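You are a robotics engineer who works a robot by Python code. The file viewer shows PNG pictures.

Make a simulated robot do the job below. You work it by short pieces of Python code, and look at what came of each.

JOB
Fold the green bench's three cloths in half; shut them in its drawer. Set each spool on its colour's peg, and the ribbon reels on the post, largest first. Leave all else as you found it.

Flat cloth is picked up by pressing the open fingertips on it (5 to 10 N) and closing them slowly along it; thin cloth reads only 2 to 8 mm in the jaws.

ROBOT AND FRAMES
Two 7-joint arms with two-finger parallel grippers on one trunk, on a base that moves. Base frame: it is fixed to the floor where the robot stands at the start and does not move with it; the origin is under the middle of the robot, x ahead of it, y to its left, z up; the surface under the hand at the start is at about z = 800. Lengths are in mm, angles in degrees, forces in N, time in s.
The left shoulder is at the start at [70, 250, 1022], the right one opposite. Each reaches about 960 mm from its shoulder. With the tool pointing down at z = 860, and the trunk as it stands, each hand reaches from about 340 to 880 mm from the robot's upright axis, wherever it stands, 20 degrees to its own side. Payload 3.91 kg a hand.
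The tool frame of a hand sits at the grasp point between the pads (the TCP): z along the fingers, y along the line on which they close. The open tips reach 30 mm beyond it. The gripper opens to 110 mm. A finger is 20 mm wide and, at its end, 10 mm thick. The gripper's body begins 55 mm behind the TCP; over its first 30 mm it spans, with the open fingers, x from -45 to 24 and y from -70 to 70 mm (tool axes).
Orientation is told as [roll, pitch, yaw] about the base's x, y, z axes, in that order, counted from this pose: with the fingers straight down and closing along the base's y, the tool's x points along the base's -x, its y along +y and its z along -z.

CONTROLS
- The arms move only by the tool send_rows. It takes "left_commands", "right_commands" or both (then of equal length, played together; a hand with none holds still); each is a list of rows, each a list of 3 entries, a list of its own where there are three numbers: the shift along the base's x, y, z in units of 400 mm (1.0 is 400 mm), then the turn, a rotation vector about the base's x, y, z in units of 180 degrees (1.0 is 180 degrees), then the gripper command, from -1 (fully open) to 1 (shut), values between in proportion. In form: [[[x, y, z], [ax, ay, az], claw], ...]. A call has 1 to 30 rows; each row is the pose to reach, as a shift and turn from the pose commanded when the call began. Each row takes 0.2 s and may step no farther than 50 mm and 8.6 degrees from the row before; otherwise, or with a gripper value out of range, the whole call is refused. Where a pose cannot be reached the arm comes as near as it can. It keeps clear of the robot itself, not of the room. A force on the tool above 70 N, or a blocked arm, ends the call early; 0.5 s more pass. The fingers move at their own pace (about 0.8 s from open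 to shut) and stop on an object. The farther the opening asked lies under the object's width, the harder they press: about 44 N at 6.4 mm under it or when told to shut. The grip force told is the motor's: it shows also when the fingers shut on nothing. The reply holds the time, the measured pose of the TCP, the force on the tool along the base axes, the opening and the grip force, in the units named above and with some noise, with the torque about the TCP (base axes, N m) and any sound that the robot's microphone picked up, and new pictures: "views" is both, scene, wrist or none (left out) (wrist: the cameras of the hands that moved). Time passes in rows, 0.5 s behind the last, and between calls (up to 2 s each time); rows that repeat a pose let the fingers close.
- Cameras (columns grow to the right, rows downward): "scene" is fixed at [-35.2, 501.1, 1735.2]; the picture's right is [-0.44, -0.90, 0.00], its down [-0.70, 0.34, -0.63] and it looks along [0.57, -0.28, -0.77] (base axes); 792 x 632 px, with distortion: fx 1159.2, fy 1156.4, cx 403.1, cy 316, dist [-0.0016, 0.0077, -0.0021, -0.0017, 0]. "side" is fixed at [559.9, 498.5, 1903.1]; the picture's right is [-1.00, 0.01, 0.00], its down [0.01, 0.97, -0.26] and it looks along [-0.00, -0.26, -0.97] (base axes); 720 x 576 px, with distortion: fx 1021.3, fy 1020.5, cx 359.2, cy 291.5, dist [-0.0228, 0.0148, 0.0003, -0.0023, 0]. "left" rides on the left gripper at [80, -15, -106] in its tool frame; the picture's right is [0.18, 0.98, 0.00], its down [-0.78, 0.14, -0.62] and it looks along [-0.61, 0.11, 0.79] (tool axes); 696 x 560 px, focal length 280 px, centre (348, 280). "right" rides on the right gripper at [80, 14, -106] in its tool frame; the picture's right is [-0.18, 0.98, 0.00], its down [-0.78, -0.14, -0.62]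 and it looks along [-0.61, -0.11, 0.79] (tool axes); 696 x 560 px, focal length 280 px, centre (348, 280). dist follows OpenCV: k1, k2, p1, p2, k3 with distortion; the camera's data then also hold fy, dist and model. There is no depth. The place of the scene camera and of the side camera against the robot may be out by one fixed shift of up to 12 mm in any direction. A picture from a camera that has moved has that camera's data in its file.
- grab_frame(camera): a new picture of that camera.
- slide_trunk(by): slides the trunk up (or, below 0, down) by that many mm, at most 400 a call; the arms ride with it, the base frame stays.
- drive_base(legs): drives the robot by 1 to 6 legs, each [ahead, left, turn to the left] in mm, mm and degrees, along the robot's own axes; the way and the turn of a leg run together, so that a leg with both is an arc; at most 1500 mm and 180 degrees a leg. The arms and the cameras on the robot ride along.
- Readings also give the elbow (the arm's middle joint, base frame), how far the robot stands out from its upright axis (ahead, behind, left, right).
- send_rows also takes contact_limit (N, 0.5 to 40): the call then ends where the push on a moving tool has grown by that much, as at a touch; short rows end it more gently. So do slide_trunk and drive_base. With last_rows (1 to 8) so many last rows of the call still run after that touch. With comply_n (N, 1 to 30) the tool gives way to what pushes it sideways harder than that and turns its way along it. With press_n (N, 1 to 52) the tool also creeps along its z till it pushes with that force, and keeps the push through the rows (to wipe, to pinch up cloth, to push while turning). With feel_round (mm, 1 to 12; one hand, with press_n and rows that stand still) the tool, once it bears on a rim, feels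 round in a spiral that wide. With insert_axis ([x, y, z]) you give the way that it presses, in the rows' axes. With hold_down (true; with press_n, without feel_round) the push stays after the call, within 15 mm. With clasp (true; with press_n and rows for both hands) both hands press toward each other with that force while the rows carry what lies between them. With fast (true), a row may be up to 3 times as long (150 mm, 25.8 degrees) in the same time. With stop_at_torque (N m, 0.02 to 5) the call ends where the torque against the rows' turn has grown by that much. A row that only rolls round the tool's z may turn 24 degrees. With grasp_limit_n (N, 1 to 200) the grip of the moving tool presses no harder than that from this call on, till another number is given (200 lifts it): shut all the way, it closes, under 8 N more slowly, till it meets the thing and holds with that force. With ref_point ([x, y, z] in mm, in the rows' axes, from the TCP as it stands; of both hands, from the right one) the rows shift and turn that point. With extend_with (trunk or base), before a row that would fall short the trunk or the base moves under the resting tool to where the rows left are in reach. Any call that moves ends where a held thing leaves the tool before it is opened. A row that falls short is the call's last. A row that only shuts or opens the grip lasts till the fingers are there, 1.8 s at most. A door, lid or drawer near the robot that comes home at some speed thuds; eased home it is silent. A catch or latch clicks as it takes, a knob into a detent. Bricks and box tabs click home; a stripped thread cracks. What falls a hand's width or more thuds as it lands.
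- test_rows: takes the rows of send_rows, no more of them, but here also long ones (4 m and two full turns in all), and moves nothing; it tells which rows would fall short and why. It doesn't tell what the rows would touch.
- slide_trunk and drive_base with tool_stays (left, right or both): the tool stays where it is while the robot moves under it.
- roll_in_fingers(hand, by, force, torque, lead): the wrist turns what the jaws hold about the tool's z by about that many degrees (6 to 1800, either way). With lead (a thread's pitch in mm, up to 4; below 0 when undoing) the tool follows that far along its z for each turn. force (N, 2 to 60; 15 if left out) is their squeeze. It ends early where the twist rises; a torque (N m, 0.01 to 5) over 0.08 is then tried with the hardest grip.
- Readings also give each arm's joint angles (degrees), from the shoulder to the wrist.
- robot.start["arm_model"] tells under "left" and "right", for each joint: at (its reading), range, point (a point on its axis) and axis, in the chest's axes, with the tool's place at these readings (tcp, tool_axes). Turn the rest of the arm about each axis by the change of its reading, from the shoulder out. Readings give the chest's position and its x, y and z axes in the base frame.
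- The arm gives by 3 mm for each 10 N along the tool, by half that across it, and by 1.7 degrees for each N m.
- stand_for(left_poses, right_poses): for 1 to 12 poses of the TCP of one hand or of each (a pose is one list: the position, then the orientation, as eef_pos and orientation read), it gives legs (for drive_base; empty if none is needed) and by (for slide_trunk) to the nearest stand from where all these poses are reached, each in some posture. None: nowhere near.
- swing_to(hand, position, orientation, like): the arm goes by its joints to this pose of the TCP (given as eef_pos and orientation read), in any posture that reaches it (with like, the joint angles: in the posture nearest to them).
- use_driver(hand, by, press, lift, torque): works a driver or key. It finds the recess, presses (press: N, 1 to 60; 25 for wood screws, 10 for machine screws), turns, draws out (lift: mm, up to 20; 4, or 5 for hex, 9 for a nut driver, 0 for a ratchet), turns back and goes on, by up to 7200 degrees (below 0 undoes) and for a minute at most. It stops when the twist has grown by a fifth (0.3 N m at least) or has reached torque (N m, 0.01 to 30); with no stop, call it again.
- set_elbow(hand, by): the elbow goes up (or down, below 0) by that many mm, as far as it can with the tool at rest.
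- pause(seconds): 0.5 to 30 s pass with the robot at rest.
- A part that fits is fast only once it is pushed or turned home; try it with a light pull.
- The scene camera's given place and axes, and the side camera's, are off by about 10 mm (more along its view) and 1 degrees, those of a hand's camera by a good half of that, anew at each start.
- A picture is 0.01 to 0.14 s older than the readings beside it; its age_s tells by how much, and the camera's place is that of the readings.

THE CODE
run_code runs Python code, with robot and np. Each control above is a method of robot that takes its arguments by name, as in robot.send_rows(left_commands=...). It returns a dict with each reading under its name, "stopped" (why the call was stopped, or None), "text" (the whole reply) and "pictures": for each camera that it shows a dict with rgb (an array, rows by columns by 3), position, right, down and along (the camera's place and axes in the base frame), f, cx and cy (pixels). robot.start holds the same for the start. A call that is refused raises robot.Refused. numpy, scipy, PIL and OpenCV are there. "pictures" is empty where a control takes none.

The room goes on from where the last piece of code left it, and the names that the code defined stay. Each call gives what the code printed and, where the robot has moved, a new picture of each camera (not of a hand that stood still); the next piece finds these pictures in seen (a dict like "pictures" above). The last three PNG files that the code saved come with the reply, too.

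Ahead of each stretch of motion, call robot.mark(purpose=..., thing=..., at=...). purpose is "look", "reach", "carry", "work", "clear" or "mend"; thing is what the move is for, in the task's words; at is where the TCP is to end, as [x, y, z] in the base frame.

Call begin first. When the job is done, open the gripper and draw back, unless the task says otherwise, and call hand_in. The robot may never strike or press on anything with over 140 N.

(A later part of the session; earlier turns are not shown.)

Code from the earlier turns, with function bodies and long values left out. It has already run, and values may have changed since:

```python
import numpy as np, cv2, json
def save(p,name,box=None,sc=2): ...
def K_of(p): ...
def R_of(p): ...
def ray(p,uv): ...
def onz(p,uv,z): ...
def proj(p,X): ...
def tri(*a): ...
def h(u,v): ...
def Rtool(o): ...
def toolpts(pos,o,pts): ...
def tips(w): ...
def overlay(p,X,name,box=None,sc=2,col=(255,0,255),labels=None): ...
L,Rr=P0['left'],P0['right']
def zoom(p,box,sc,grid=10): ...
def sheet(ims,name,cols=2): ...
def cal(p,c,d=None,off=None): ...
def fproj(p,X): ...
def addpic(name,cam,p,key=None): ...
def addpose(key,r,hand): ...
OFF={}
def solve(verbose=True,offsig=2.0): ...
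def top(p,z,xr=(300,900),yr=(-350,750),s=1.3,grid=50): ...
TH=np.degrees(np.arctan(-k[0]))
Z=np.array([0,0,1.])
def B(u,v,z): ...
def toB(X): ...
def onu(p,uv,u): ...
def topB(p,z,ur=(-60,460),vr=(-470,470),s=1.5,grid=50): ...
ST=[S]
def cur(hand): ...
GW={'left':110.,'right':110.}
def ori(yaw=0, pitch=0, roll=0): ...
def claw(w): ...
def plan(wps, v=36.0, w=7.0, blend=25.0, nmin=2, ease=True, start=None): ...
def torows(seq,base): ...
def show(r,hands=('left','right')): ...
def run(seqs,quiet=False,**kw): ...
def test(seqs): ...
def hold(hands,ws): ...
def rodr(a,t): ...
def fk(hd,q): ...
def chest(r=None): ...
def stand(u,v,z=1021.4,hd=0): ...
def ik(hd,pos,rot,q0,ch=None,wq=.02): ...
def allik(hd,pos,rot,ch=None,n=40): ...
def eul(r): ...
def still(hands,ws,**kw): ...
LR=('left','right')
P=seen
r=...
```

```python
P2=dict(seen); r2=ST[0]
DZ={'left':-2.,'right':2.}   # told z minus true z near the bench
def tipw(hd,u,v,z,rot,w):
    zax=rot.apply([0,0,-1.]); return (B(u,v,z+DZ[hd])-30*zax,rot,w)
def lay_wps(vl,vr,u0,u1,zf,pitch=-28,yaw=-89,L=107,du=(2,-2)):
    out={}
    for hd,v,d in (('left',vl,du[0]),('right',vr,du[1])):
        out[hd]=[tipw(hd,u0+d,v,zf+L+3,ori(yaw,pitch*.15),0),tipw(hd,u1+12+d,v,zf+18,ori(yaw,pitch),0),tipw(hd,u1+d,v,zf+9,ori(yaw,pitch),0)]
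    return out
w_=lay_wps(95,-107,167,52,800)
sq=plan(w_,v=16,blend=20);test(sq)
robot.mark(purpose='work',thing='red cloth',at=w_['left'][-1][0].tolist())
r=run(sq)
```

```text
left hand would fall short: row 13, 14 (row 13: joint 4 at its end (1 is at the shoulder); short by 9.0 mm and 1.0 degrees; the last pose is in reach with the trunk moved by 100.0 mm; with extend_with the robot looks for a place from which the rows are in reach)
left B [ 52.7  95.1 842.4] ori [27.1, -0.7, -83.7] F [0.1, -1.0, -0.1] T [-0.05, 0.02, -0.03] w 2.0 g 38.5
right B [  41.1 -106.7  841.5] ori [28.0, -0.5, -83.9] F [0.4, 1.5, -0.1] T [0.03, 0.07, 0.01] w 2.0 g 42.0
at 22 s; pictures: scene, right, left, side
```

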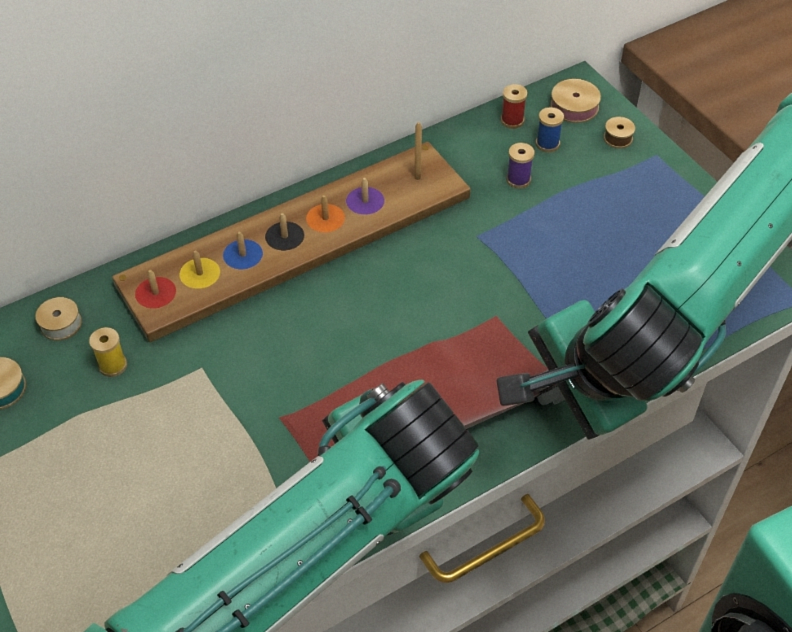

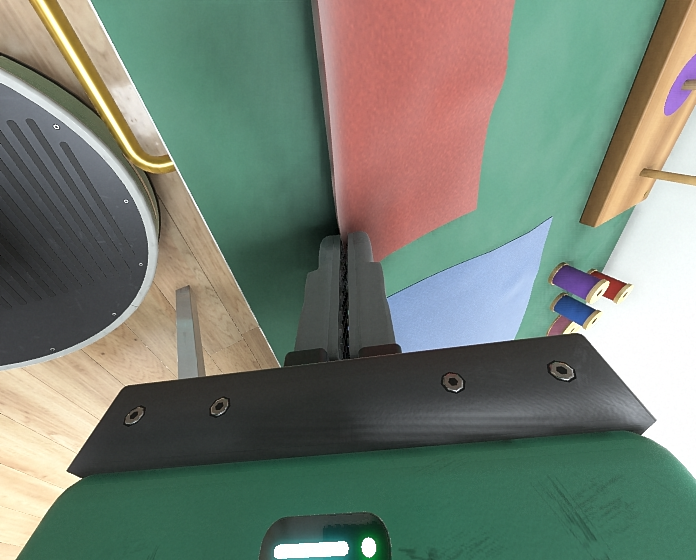

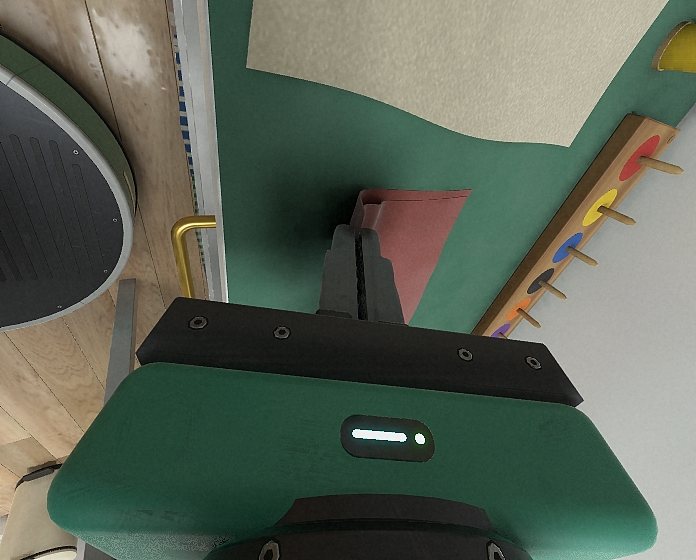

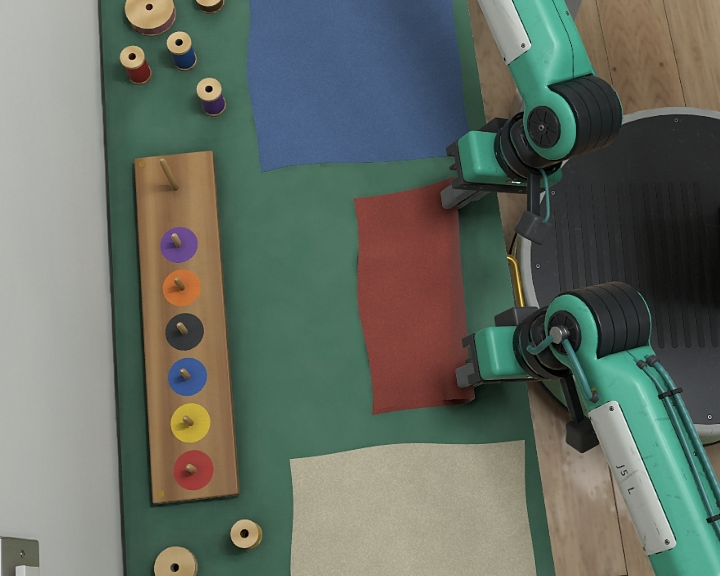

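```python
P3=dict(seen); r3=ST[0]
sheet([zoom(seen['left'],(320,160,490,310),4),zoom(seen['side'],(340,330,510,440),4),zoom(seen['right'],(280,150,500,310),3),zoom(seen['side'],(340,160,510,270),4)],'a.png')
print(r['left_joint angles'],r['right_joint angles'],r['chest position'])
```

```text
[91.2, 72.0, -93.4, 144.1, 61.6, -82.7, -9.3] [98.7, 5.5, -98.7, 118.4, -113.0, 88.0, 18.8] [3.3, 1.7, 1022.3]
at 22 s; pictures: a.png
```

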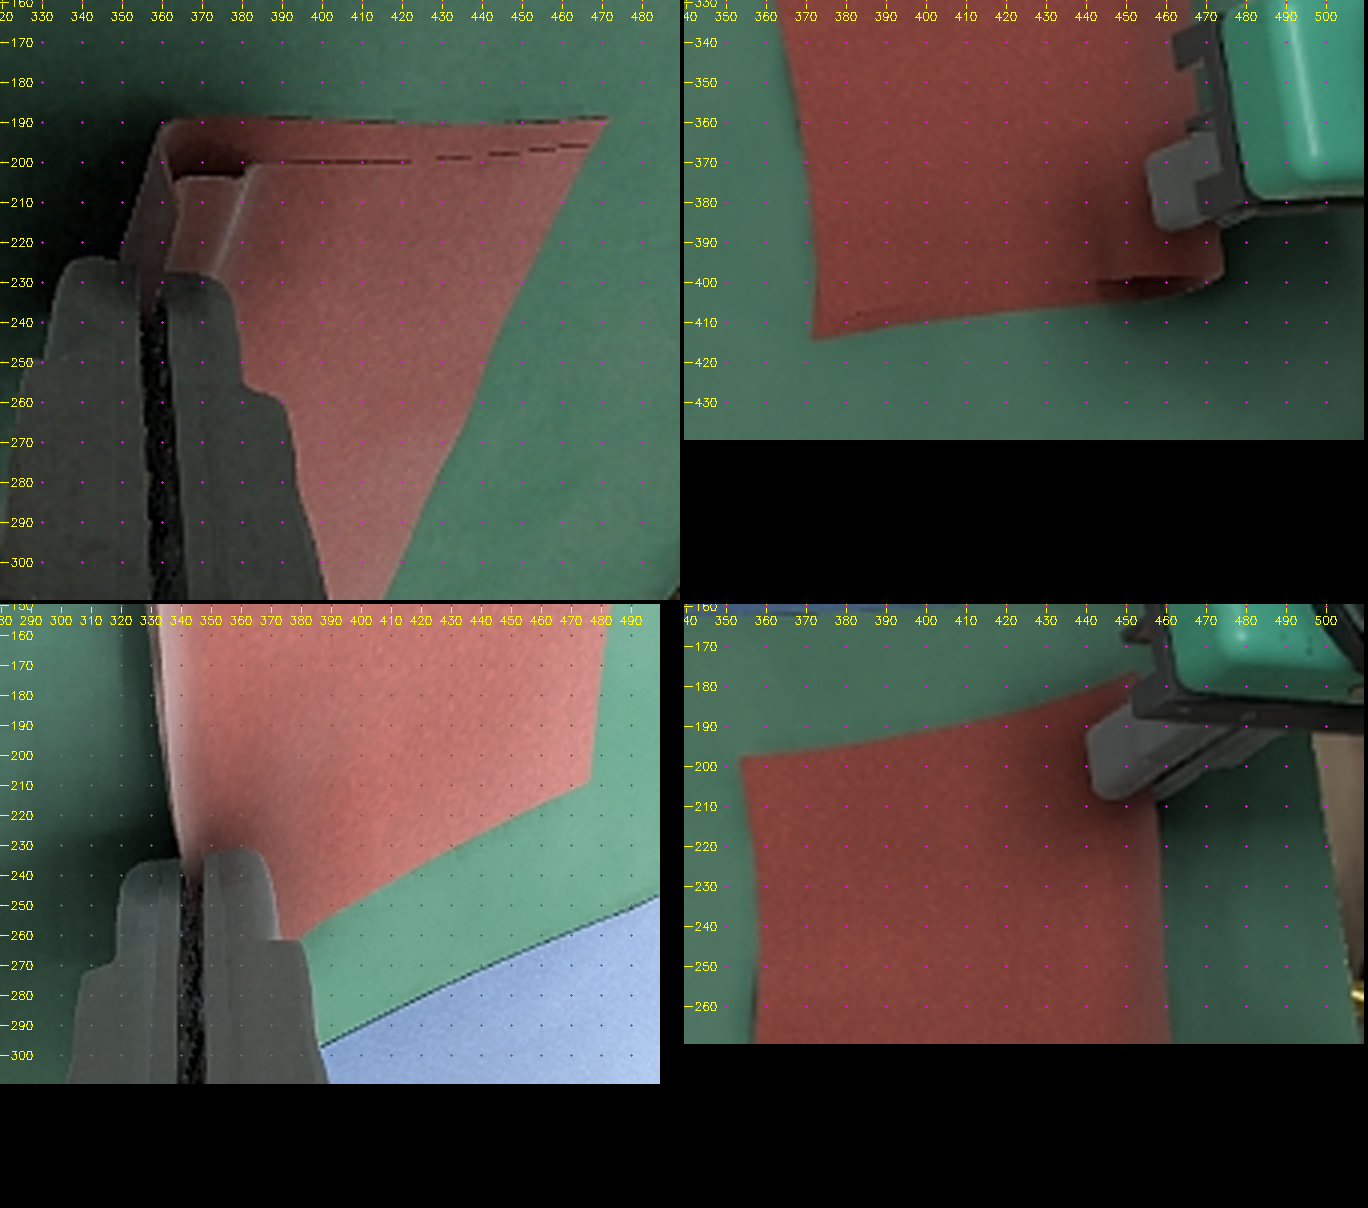

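```python
print(r['text']);print([ (toB(w_[hd][-1][0])) for hd in LR],[toB(x[0]) for x in sq['right'][-4:]])
t=robot.test_rows(left_commands=[[[0,0,0],[0,0,0],1]],right_commands=[[[0,0,0],[0,0,0],1]]);print(t)
```

```text
clock: 22.0
left_eef_pos: [435.1, 287.5, 842.4]
left_orientation: [27.1, -0.7, -83.7]
left_ft_force: [0.1, -1.0, -0.1]
left_wrist_torque: [-0.05, 0.02, -0.03]
left_gripper_width: 2.0
left_finger_force: 38.5
left_joint angles: [91.2, 72.0, -93.4, 144.1, 61.6, -82.7, -9.3]
left_elbow: [213.2, 623.9, 1023.8]
left hand out of reach, approached as far as the arm can: row 13 (row 13: joint 4 at its end (1 is at the shoulder); short by 9.0 mm and 1.0 degrees)
right_eef_pos: [441.6, 85.4, 841.5]
right_orientation: [28.0, -0.5, -83.9]
right_ft_force: [0.4, 1.5, -0.1]
right_wrist_torque: [0.03, 0.07, 0.01]
right_gripper_width: 2.0
right_finger_force: 42.0
right_joint angles: [98.7, 5.5, -98.7, 118.4, -113.0, 88.0, 18.8]
right_elbow: [466.0, -268.9, 1080.0]
left joints allow a turn about the tool's z of: [160.0, -180.0]
right joints allow a turn about the tool's z of: [170.0, -200.0]
trunk travel left (down, up): [-457.0, 483.0]
robot x, y, heading: [1.1, -0.9, -0.5]
stands out: [540.0, 290.0, 690.0, 340.0]
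chest position: [3.3, 1.7, 1022.3]
chest axes: [[1.0, 0.0, -0.0034], [0.0, 1.0, -0.0015], [0.0034, 0.0015, 1.0]]
[array([ 39.9,  95. , 833.5]), array([  35.9, -107. ,  837.5])] [array([  64.4, -107. ,  860.2]), array([  52.9, -107. ,  850.7]), array([  41.1, -107. ,  841.4]), array([  35.9, -107. ,  837.5])]
{'stopped': None, 'text': 'every row is in reach', 'every row is in reach': '', 'pictures': {}}
at 22 s; pictures: scene, side
```

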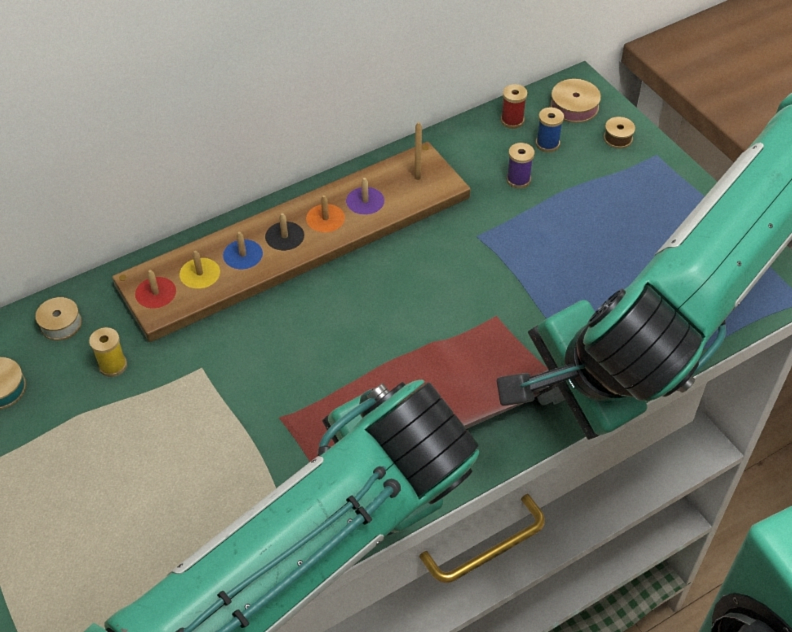

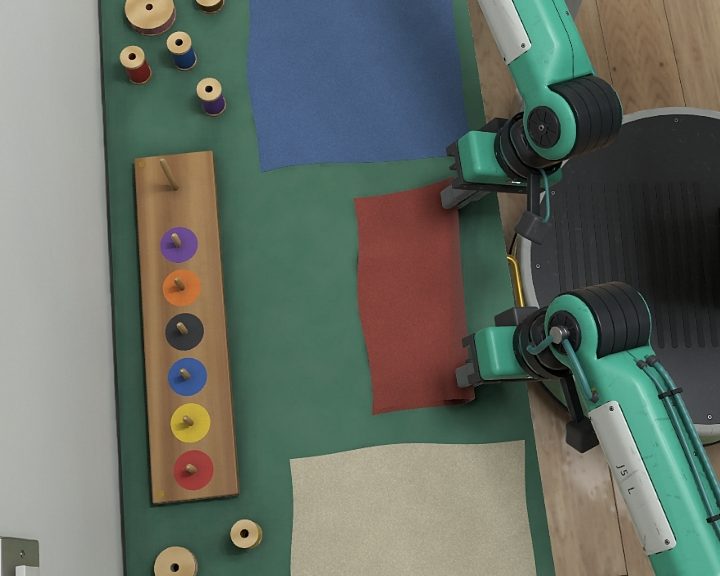

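```python
def ok(sq):
    t=test(sq); return t['text'].startswith('every row')
w_={'left':[tipw('left',52,95,808,ori(-89,-18),0)],'right':[tipw('right',48,-107,808,ori(-89,-18),0)]}
sq=plan(w_,v=10)
if ok(sq):
    r=run(sq)
    w2={hd:[(None,None,16),tipw(hd,u-8,v,816,ori(-89,-14),22),tipw(hd,u-20,v,838,ori(-89,-6),26),tipw(hd,u+5,v-15,885,ori(-89,0),40)] for hd,u,v in (('left',52,95),('right',48,-107))}
    sq=plan(w2,v=[10,9,14,25],blend=8)
    for hd in LR: sq[hd]=[cur(hd)+(16,)]+[(p,r_,max(w,16)) for p,r_,w in sq[hd]]
    if ok(sq):
        robot.mark(purpose='clear',thing='red cloth',at=w2['left'][-1][0].tolist())
        r=run(sq)
```

```text
every row is in reach
left B [ 42.8  94.9 834.5] ori [18.1, 0.0, -83.7] F [0.1, -0.6, 0.0] T [-0.06, -0.01, -0.02] w 2.0 g 38.7
right B [  38.5 -107.2  839.1] ori [17.8, -0.1, -83.8] F [0.3, 0.9, 0.0] T [0.04, 0.03, 0.0] w 2.0 g 42.5
every row is in reach
left B [ 57.1  80.2 913.5] ori [0.1, -0.3, -84.1] F [-0.4, 0.3, -0.3] T [-0.03, -0.04, 0.0] w 40.9 g 0.0
right B [  52.8 -122.5  916.2] ori [0.1, -0.2, -83.6] F [0.1, -0.2, -0.1] T [0.02, 0.02, 0.0] w 40.9 g 0.1
at 26 s; pictures: scene, right, left, side
```

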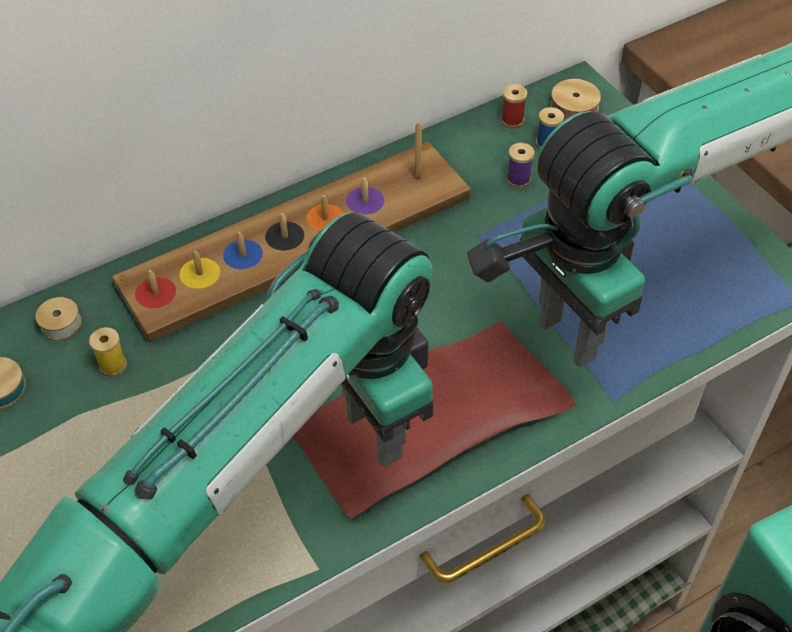

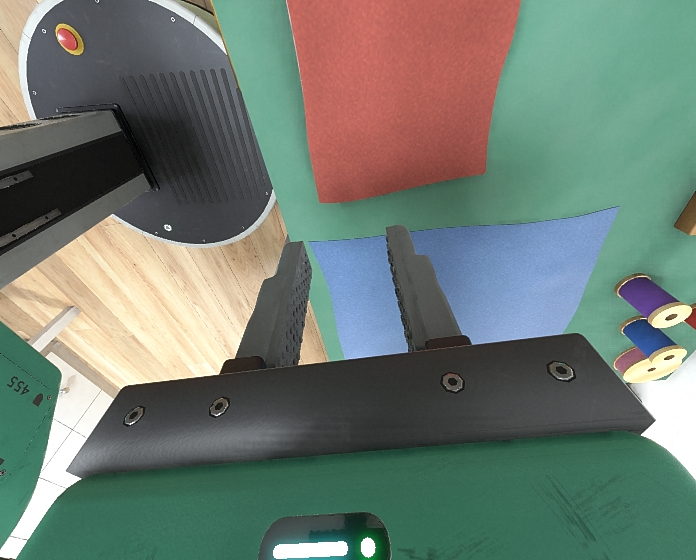

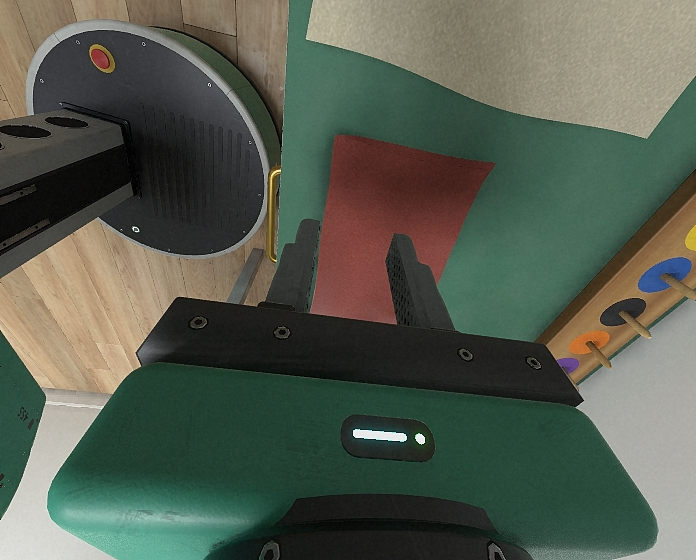

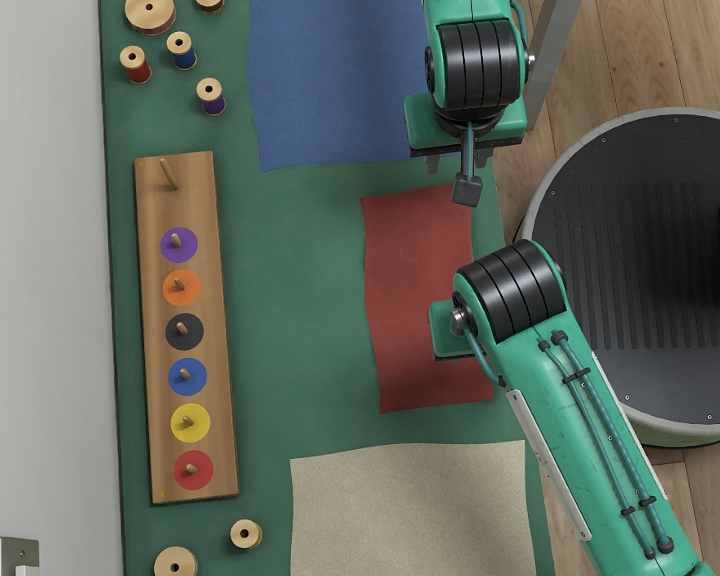

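```python
P4=dict(seen); r4=ST[0]
def span(p,vs,us,fn,ur,vr):
    im=topB(p,802,ur,vr,2,0).astype(int); m=fn(im)
    for v in vs:
        r_=np.where(m[:,int((vr[1]-v)*2)])[0]
        if len(r_): print(' v',v,ur[1]-r_.max()/2,ur[1]-r_.min()/2,'mid',ur[1]-(r_.max()+r_.min())/4)
    for u in us:
        c=np.where(m[int((ur[1]-u)*2)])[0]
        if len(c): print(' u',u,vr[1]-c.max()/2,vr[1]-c.min()/2)
isblue=lambda im:(im[...,2]>im[...,1]+12)&(im[...,2]>im[...,0]+25)
iscream=lambda im:(im[...,0]>im[...,1]-3)&(im[...,0]>110)
isred=lambda im:(im[...,0]>im[...,1]+20)
print('blue');span(cal(P2['scene'],'scene'),(-180,-190,-240,-290,-340,-380,-390),(139,),isblue,(0,285),(-430,-150))
print('blue R0');span(cal(Rr,'right',off=OFF['R0']),(-180,-190,-240,-290,-390),(100,),isblue,(0,285),(-430,-150))
print('cream');span(cal(P3['scene'],'scene'),(180,190,240,290,340,390),(139,),iscream,(0,285),(150,430))
print('cream L0');span(cal(L,'left',off=OFF['L0']),(180,190,240,290,340,390),(120,),iscream,(0,285),(150,430))
print('red');span(cal(P4['side'],'side'),(-110,-100,-50,100,110),(100,),isred,(0,285),(-150,150))
sheet([topB(cal(P3['scene'],'scene'),802),topB(cal(P4['scene'],'scene'),802)],'a.png',1)
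def fold_seq(pl,pr,yaw=-89):
    # pinch points (u,v) for both hands -> dry-run poses
    out={}
    for hd,(u,v) in (('left',pl),('right',pr)):
        out[hd]=[tipw(hd,u,v,830,ori(yaw),50),tipw(hd,u,v,802,ori(yaw),50),tipw(hd,178,v,930,ori(yaw),0),tipw(hd,64,v,818,ori(yaw,-18),0),tipw(hd,52,v,808,ori(yaw,-18),0),tipw(hd,32,v,838,ori(yaw,-6),0)]
    return out
ok(fold_seq((143,-188),(139,-388)))
```

```text
blue
 v -180 19.0 238.0 mid 128.5
 v -190 20.5 249.0 mid 134.75
 v -240 22.0 267.0 mid 144.5
 v -290 19.5 270.5 mid 145.0
 v -340 19.5 265.0 mid 142.25
 v -380 15.5 260.5 mid 138.0
 v -390 13.5 260.5 mid 137.0
 u 139 -417.5 -167.0
blue R0
 v -180 19.0 265.0 mid 142.0
 v -190 20.5 265.0 mid 142.75
 v -240 23.0 268.0 mid 145.5
 v -290 20.0 270.0 mid 145.0
 v -390 15.0 260.0 mid 137.5
 u 100 -414.0 -166.0
cream
 v 180 94.0 261.5 mid 177.75
 v 190 90.5 261.5 mid 176.0
 v 240 80.0 267.0 mid 173.5
 v 290 75.0 272.5 mid 173.75
 v 340 67.0 268.0 mid 167.5
 v 390 83.0 193.5 mid 138.25
 u 139 157.0 407.5
cream L0
 v 180 0.5 228.0 mid 114.25
 v 190 0.5 228.5 mid 114.5
 v 240 0.5 233.0 mid 116.75
 v 290 1.0 237.0 mid 119.0
 v 340 1.0 242.0 mid 121.5
 v 390 0.5 179.5 mid 90.0
 u 120 158.5 406.5
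red
 v -110 53.0 155.0 mid 104.0
 v -100 34.5 154.5 mid 94.5
 v -50 39.0 159.0 mid 99.0
 v 100 39.5 159.0 mid 99.25
 v 110 38.5 160.5 mid 99.5
 u 100 -127.5 119.0
every row is in reach
at 26 s; pictures: scene, side, a.png
```

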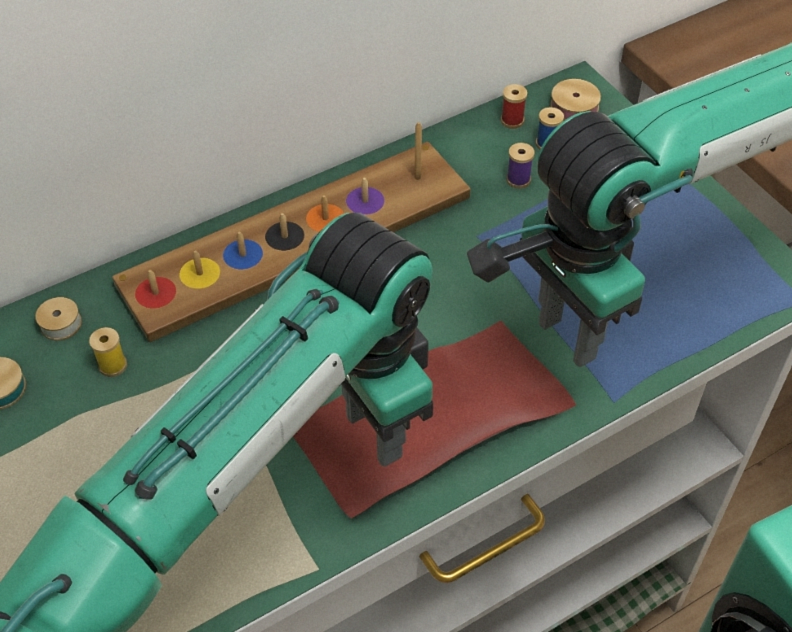

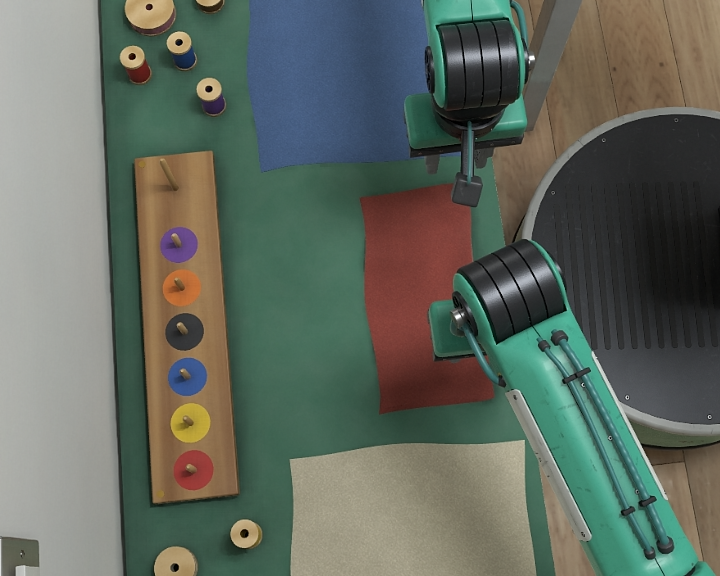

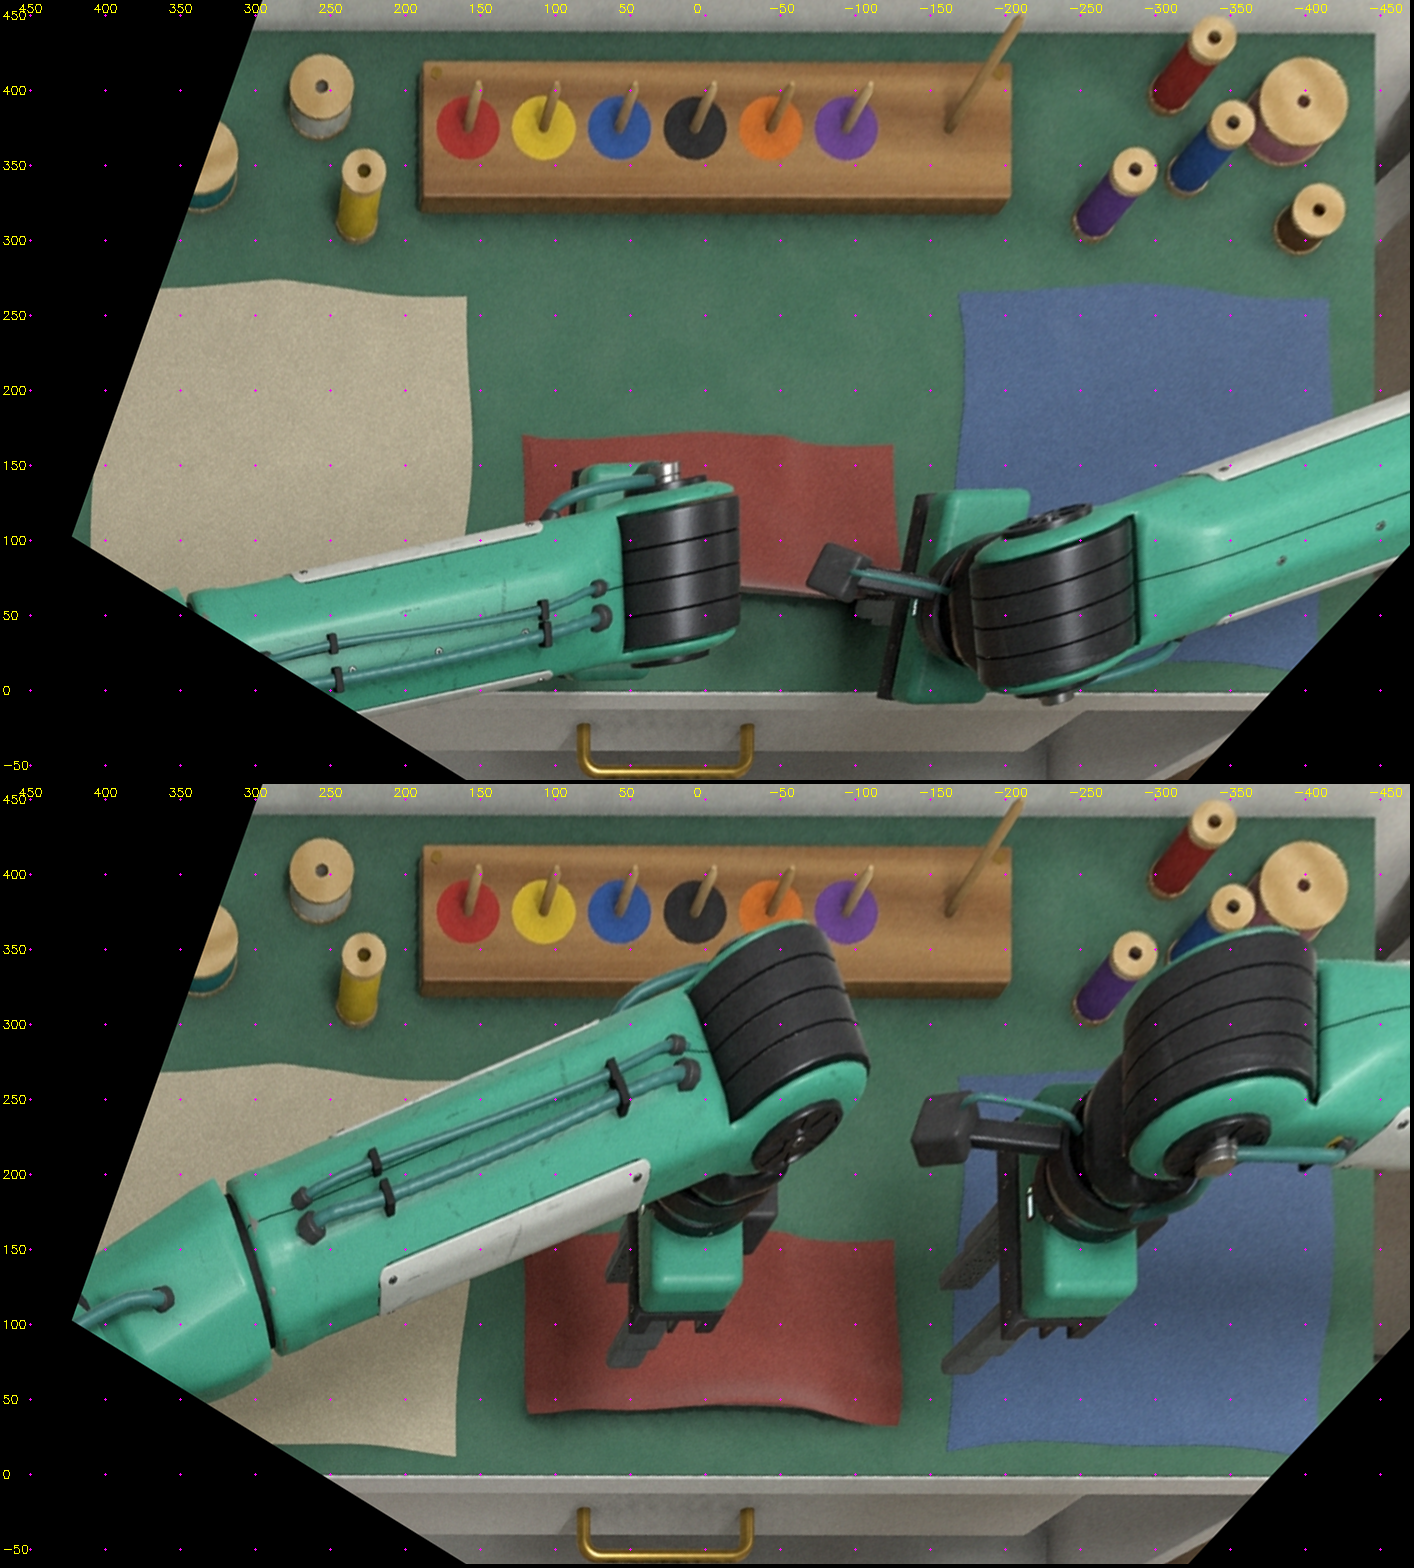

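```python
def pinch_flat(name,pl,pr,via=None,yaw=-89):
    w_={}
    for hd,(u,v) in (('left',pl),('right',pr)):
        w_[hd]=([] if via is None else via[hd])+[tipw(hd,u,v,855,ori(yaw),50),tipw(hd,u,v,808,ori(yaw),50)]
    n=len(w_['left'])
    sq=plan(w_,v=[42]*(n-1)+[20],blend=30)
    if not ok(sq): return False
    robot.mark(purpose='reach',thing=name,at=(w_['left'][-1][0]-6*Z).tolist())
    r=run(sq)
    if r['stopped']: return False
    r=still(LR,[50]*6,press_n=7)
    if r['stopped'] or min(r[hd+'_ft_force'][2] for hd in LR)<4.5: print('no press'); return False
    robot.mark(purpose='work',thing=name,at=ST[0]['left_eef_pos'])
    r=still(LR,[44,38,32,26,20,14,7,0,0],press_n=7)
    return min(r[hd+'_gripper_width'] for hd in LR)>1.2
def lift_fold(name,u=178,du=(2,-2),z=932):
    w_={}
    for hd,d in zip(LR,du):
        b=toB(cur(hd)[0]); w_[hd]=[(B(b[0],b[1],b[2]+70),None,0),(B(u+d,b[1],z+30+3.5+DZ[hd]),None,0)]
    robot.mark(purpose='work',thing=name,at=w_['left'][-1][0].tolist())
    return run(plan(w_,v=22,blend=40))
if pinch_flat('blue cloth',(145,-192),(139,-394)): lift_fold('blue cloth')
```

```text
every row is in reach
left B [ 145.4 -191.4  835.6] ori [0.0, 0.2, -83.6] F [0.1, 0.2, 0.0] T [-0.02, 0.02, 0.01] w 48.8 g 0.0
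right B [ 139.3 -393.2  839.8] ori [0.1, 0.0, -83.9] F [0.0, 0.0, -0.1] T [0.01, 0.01, 0.0] w 50.2 g 0.0
left B [ 145.2 -191.8  829.9] ori [0.2, 0.2, -83.6] F [0.0, 0.3, 6.3] T [0.03, -0.03, 0.01] w 48.8 g 0.0
right B [ 139.  -393.4  834.4] ori [0.4, 0.0, -83.9] F [-0.9, -0.5, 9.1] T [-0.04, -0.03, 0.0] w 50.2 g 0.0
left B [ 144.9 -192.3  829.8] ori [0.3, 0.4, -84.0] F [-0.4, 0.0, 8.1] T [0.02, 0.03, 0.01] w 2.0 g 41.2
right B [ 140.  -392.9  834.4] ori [0.2, -0.1, -83.8] F [1.1, 1.6, 6.2] T [0.02, -0.02, 0.06] w 2.0 g 42.6
left B [ 179.9 -192.6  960.1] ori [0.0, 0.2, -84.0] F [0.0, -1.5, -0.4] T [-0.09, -0.01, 0.0] w 2.0 g 40.8
right B [ 175.2 -393.1  964.6] ori [-0.1, -0.1, -83.9] F [0.1, 1.9, -0.2] T [0.05, 0.04, 0.01] w 2.0 g 42.2
at 37 s; pictures: scene, right, left, side
```

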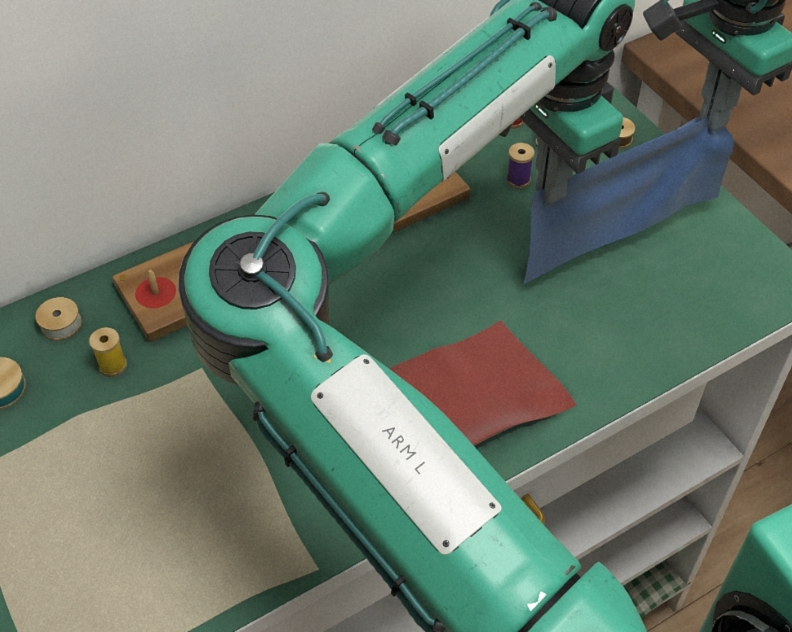

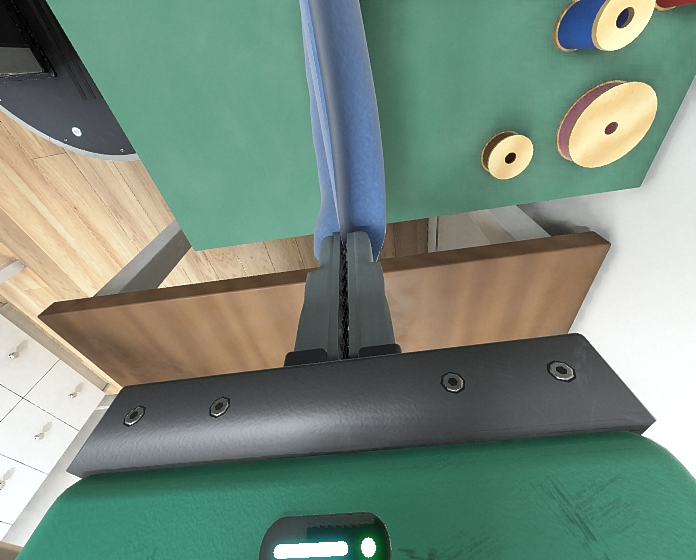

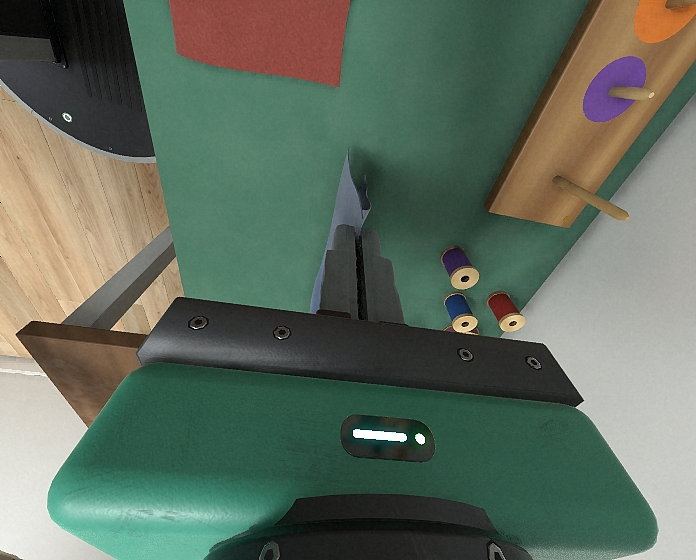

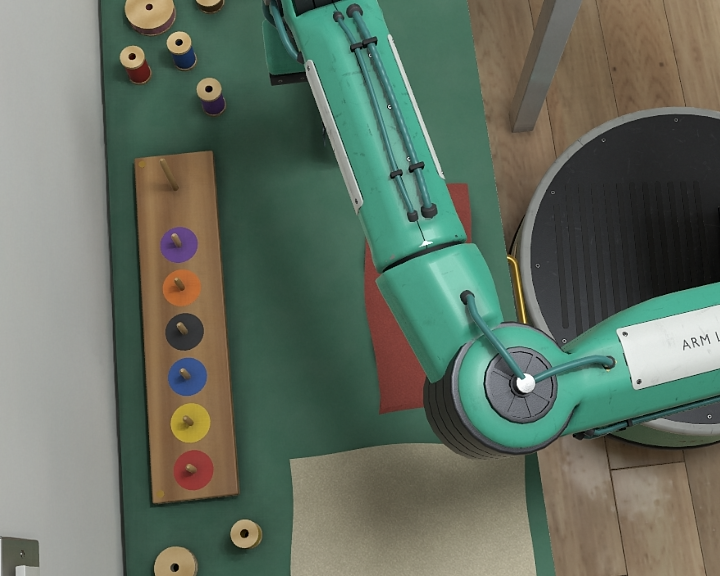

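```python
P5=dict(seen); r5=ST[0]
def lay(name,u0,u1,zf=800,vs=None,pitch=-18,yaw=-89,L=107,du=(2,-2),purpose='work',end=(5,0,885,40),pre=None,vpre=30):
    if vs is None: vs=[toB(cur(hd)[0])[1] for hd in LR]
    w_={};w2={}
    for hd,v,d in zip(LR,vs,du):
        w_[hd]=([] if pre is None else pre[hd])+[tipw(hd,u0+d,v,zf+L+3,ori(yaw,pitch*.15),0),tipw(hd,u1+13+d,v,zf+17,ori(yaw,pitch),0),tipw(hd,u1+d,v,zf+8,ori(yaw,pitch),0)]
        u=u1+d
        w2[hd]=[(None,None,16),tipw(hd,u-8,v,zf+16,ori(yaw,pitch*.78),22),tipw(hd,u-20,v,zf+38,ori(yaw,pitch*.33),26),tipw(hd,u+end[0],v+end[1],end[2],ori(yaw,0),end[3])]
    n=len(w_['left'])
    sq=plan(w_,v=[vpre]*(n-3)+[17]*3,blend=20)
    if not ok(sq): return False
    robot.mark(purpose=purpose,thing=name,at=w_['left'][-1][0].tolist())
    r=run(sq)
    if r['stopped'] or 'out of reach' in r['text']: return False
    sq=plan(w2,v=[10,9,14,28],blend=8)
    for hd in LR: sq[hd]=[cur(hd)+(16,)]+[(p,r_,max(w,16)) for p,r_,w in sq[hd]]
    if not ok(sq): return False
    robot.mark(purpose='clear',thing=name,at=w2['left'][-1][0].tolist())
    run(sq); return True
lay('blue cloth',170,52,end=(20,25,890,50))
```

```text
every row is in reach
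left B [  44.8 -192.   834.2] ori [17.8, -0.3, -83.8] F [0.4, -1.6, 0.0] T [-0.09, 0.05, -0.03] w 2.0 g 40.7
right B [  41.6 -393.4  838.3] ori [18.0, 0.1, -83.8] F [-0.1, 1.7, 0.0] T [0.1, 0.03, 0.03] w 2.0 g 43.0
every row is in reach
left B [  73.9 -166.8  918.8] ori [0.1, 0.1, -83.7] F [-0.1, 0.1, -0.2] T [-0.01, -0.02, 0.01] w 49.8 g 0.1
right B [  69.3 -368.   922. ] ori [0.1, -0.2, -84.2] F [-0.2, -0.3, -0.1] T [0.04, -0.02, -0.01] w 49.8 g 0.1
at 44 s; pictures: scene, right, left, side
```

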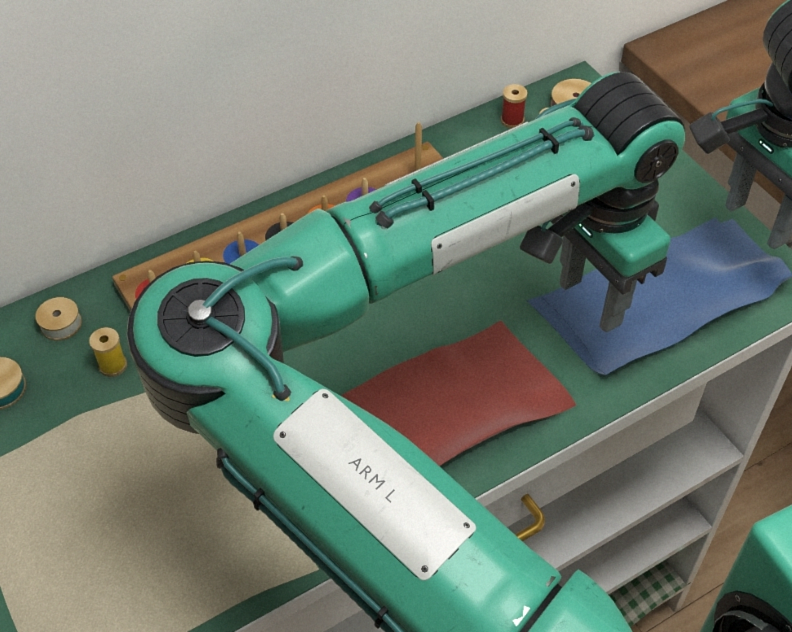

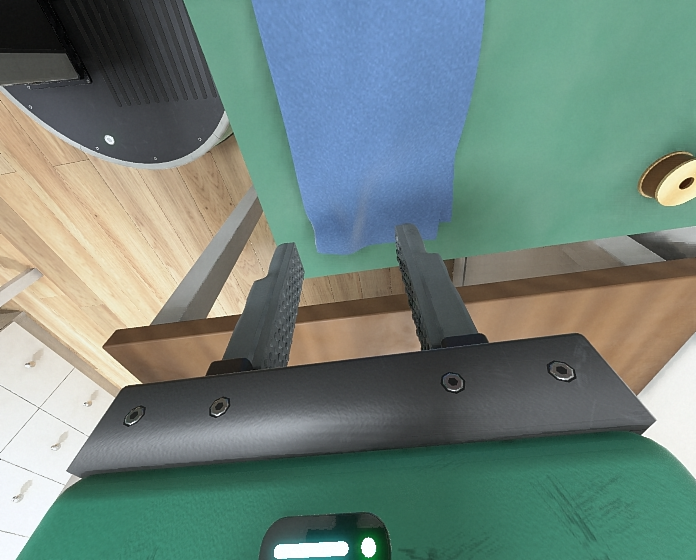

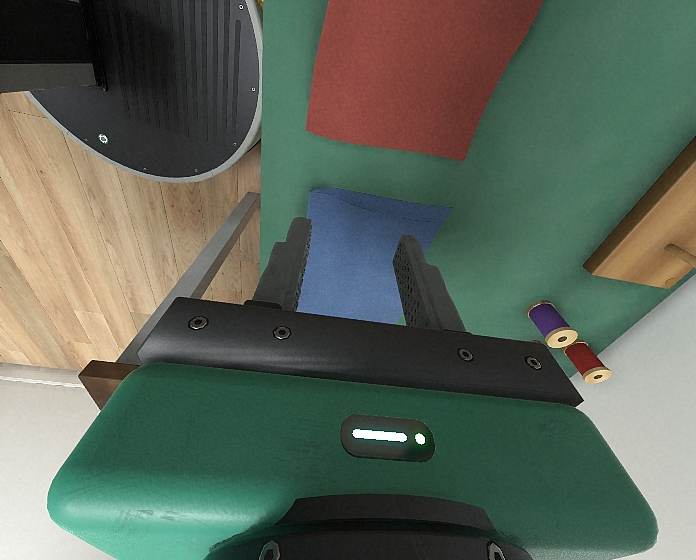

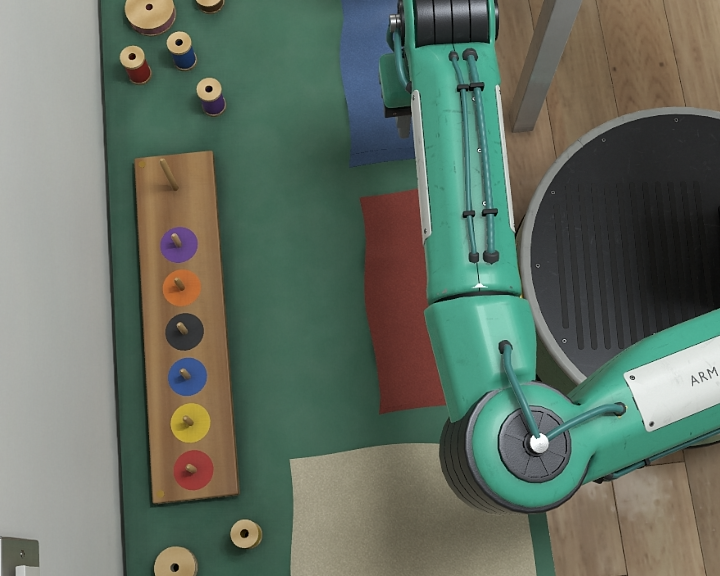

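```python
P6=dict(seen); r6=ST[0]
sheet([topB(cal(seen[c],c),803,(-10,200),(-450,-130),2.4,25) for c in ('scene','side','left','right')],'a.png',2)
sheet([zoom(seen['scene'],(520,200,792,390),4,0)],'b.png',1)
```

```text
at 44 s; pictures: a.png, b.png
```

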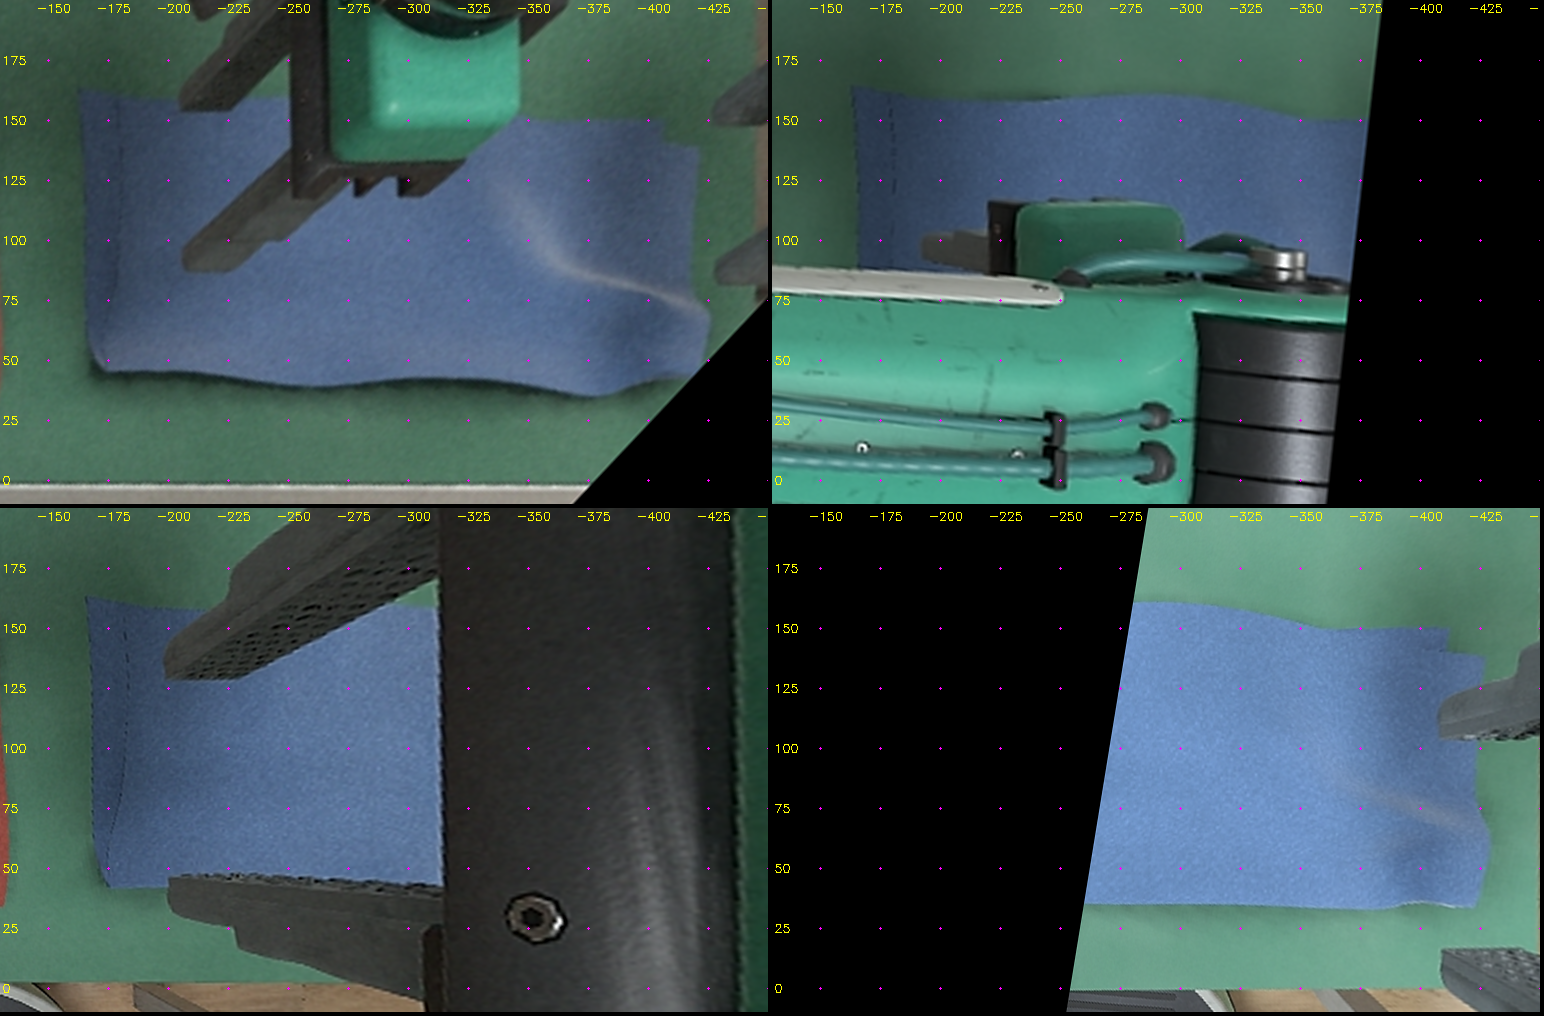

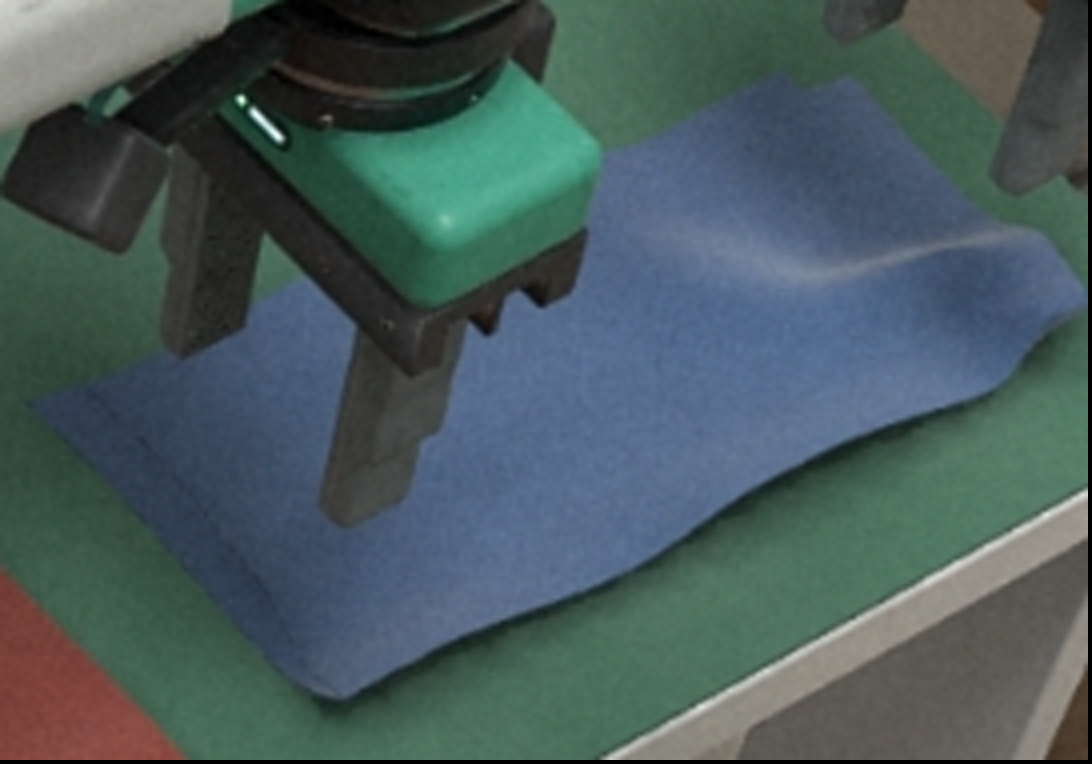

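```python
def leg_to(u,v,hd=0.):
    x,y,t=ST[0]['robot x, y, heading']; T=B(u,v,0); dt=TH+hd-t
    a=np.radians(t+dt/2); d=np.array([T[0]-x,T[1]-y]); 
    return [float(d[0]*np.cos(a)+d[1]*np.sin(a)),float(-d[0]*np.sin(a)+d[1]*np.cos(a)),float(dt)]
def drive(u,v,hd=0.,**kw):
    lg=leg_to(u,v,hd);print('leg',np.array(lg))
    r=robot.drive_base(legs=[lg],**kw);ST[0]=r;show(r);x,y,t=r['robot x, y, heading'];print('robot B',toB([x,y,0]),t-TH,r['stands out']);return r
robot.mark(purpose='reach',thing='cream cloth',at=B(145,384,830).tolist())
r=drive(-430,170)
```

```text
leg [-40.5 321.5   5.6]
left B [ 46.9 195.6 918.3] ori [0.1, 0.1, -78.4] F [-0.2, 0.3, -0.1] T [-0.04, -0.02, 0.0] w 49.8 g 0.0
right B [ 61.   -5.1 921.2] ori [0.1, -0.1, -79.0] F [0.0, -0.3, -0.1] T [0.03, -0.01, -0.01] w 49.8 g 0.0
robot B [-433.7  164.6    0. ] -0.04897686164084458 [550.0, 290.0, 460.0, 590.0]
at 46 s; pictures: scene, right, left, side
```

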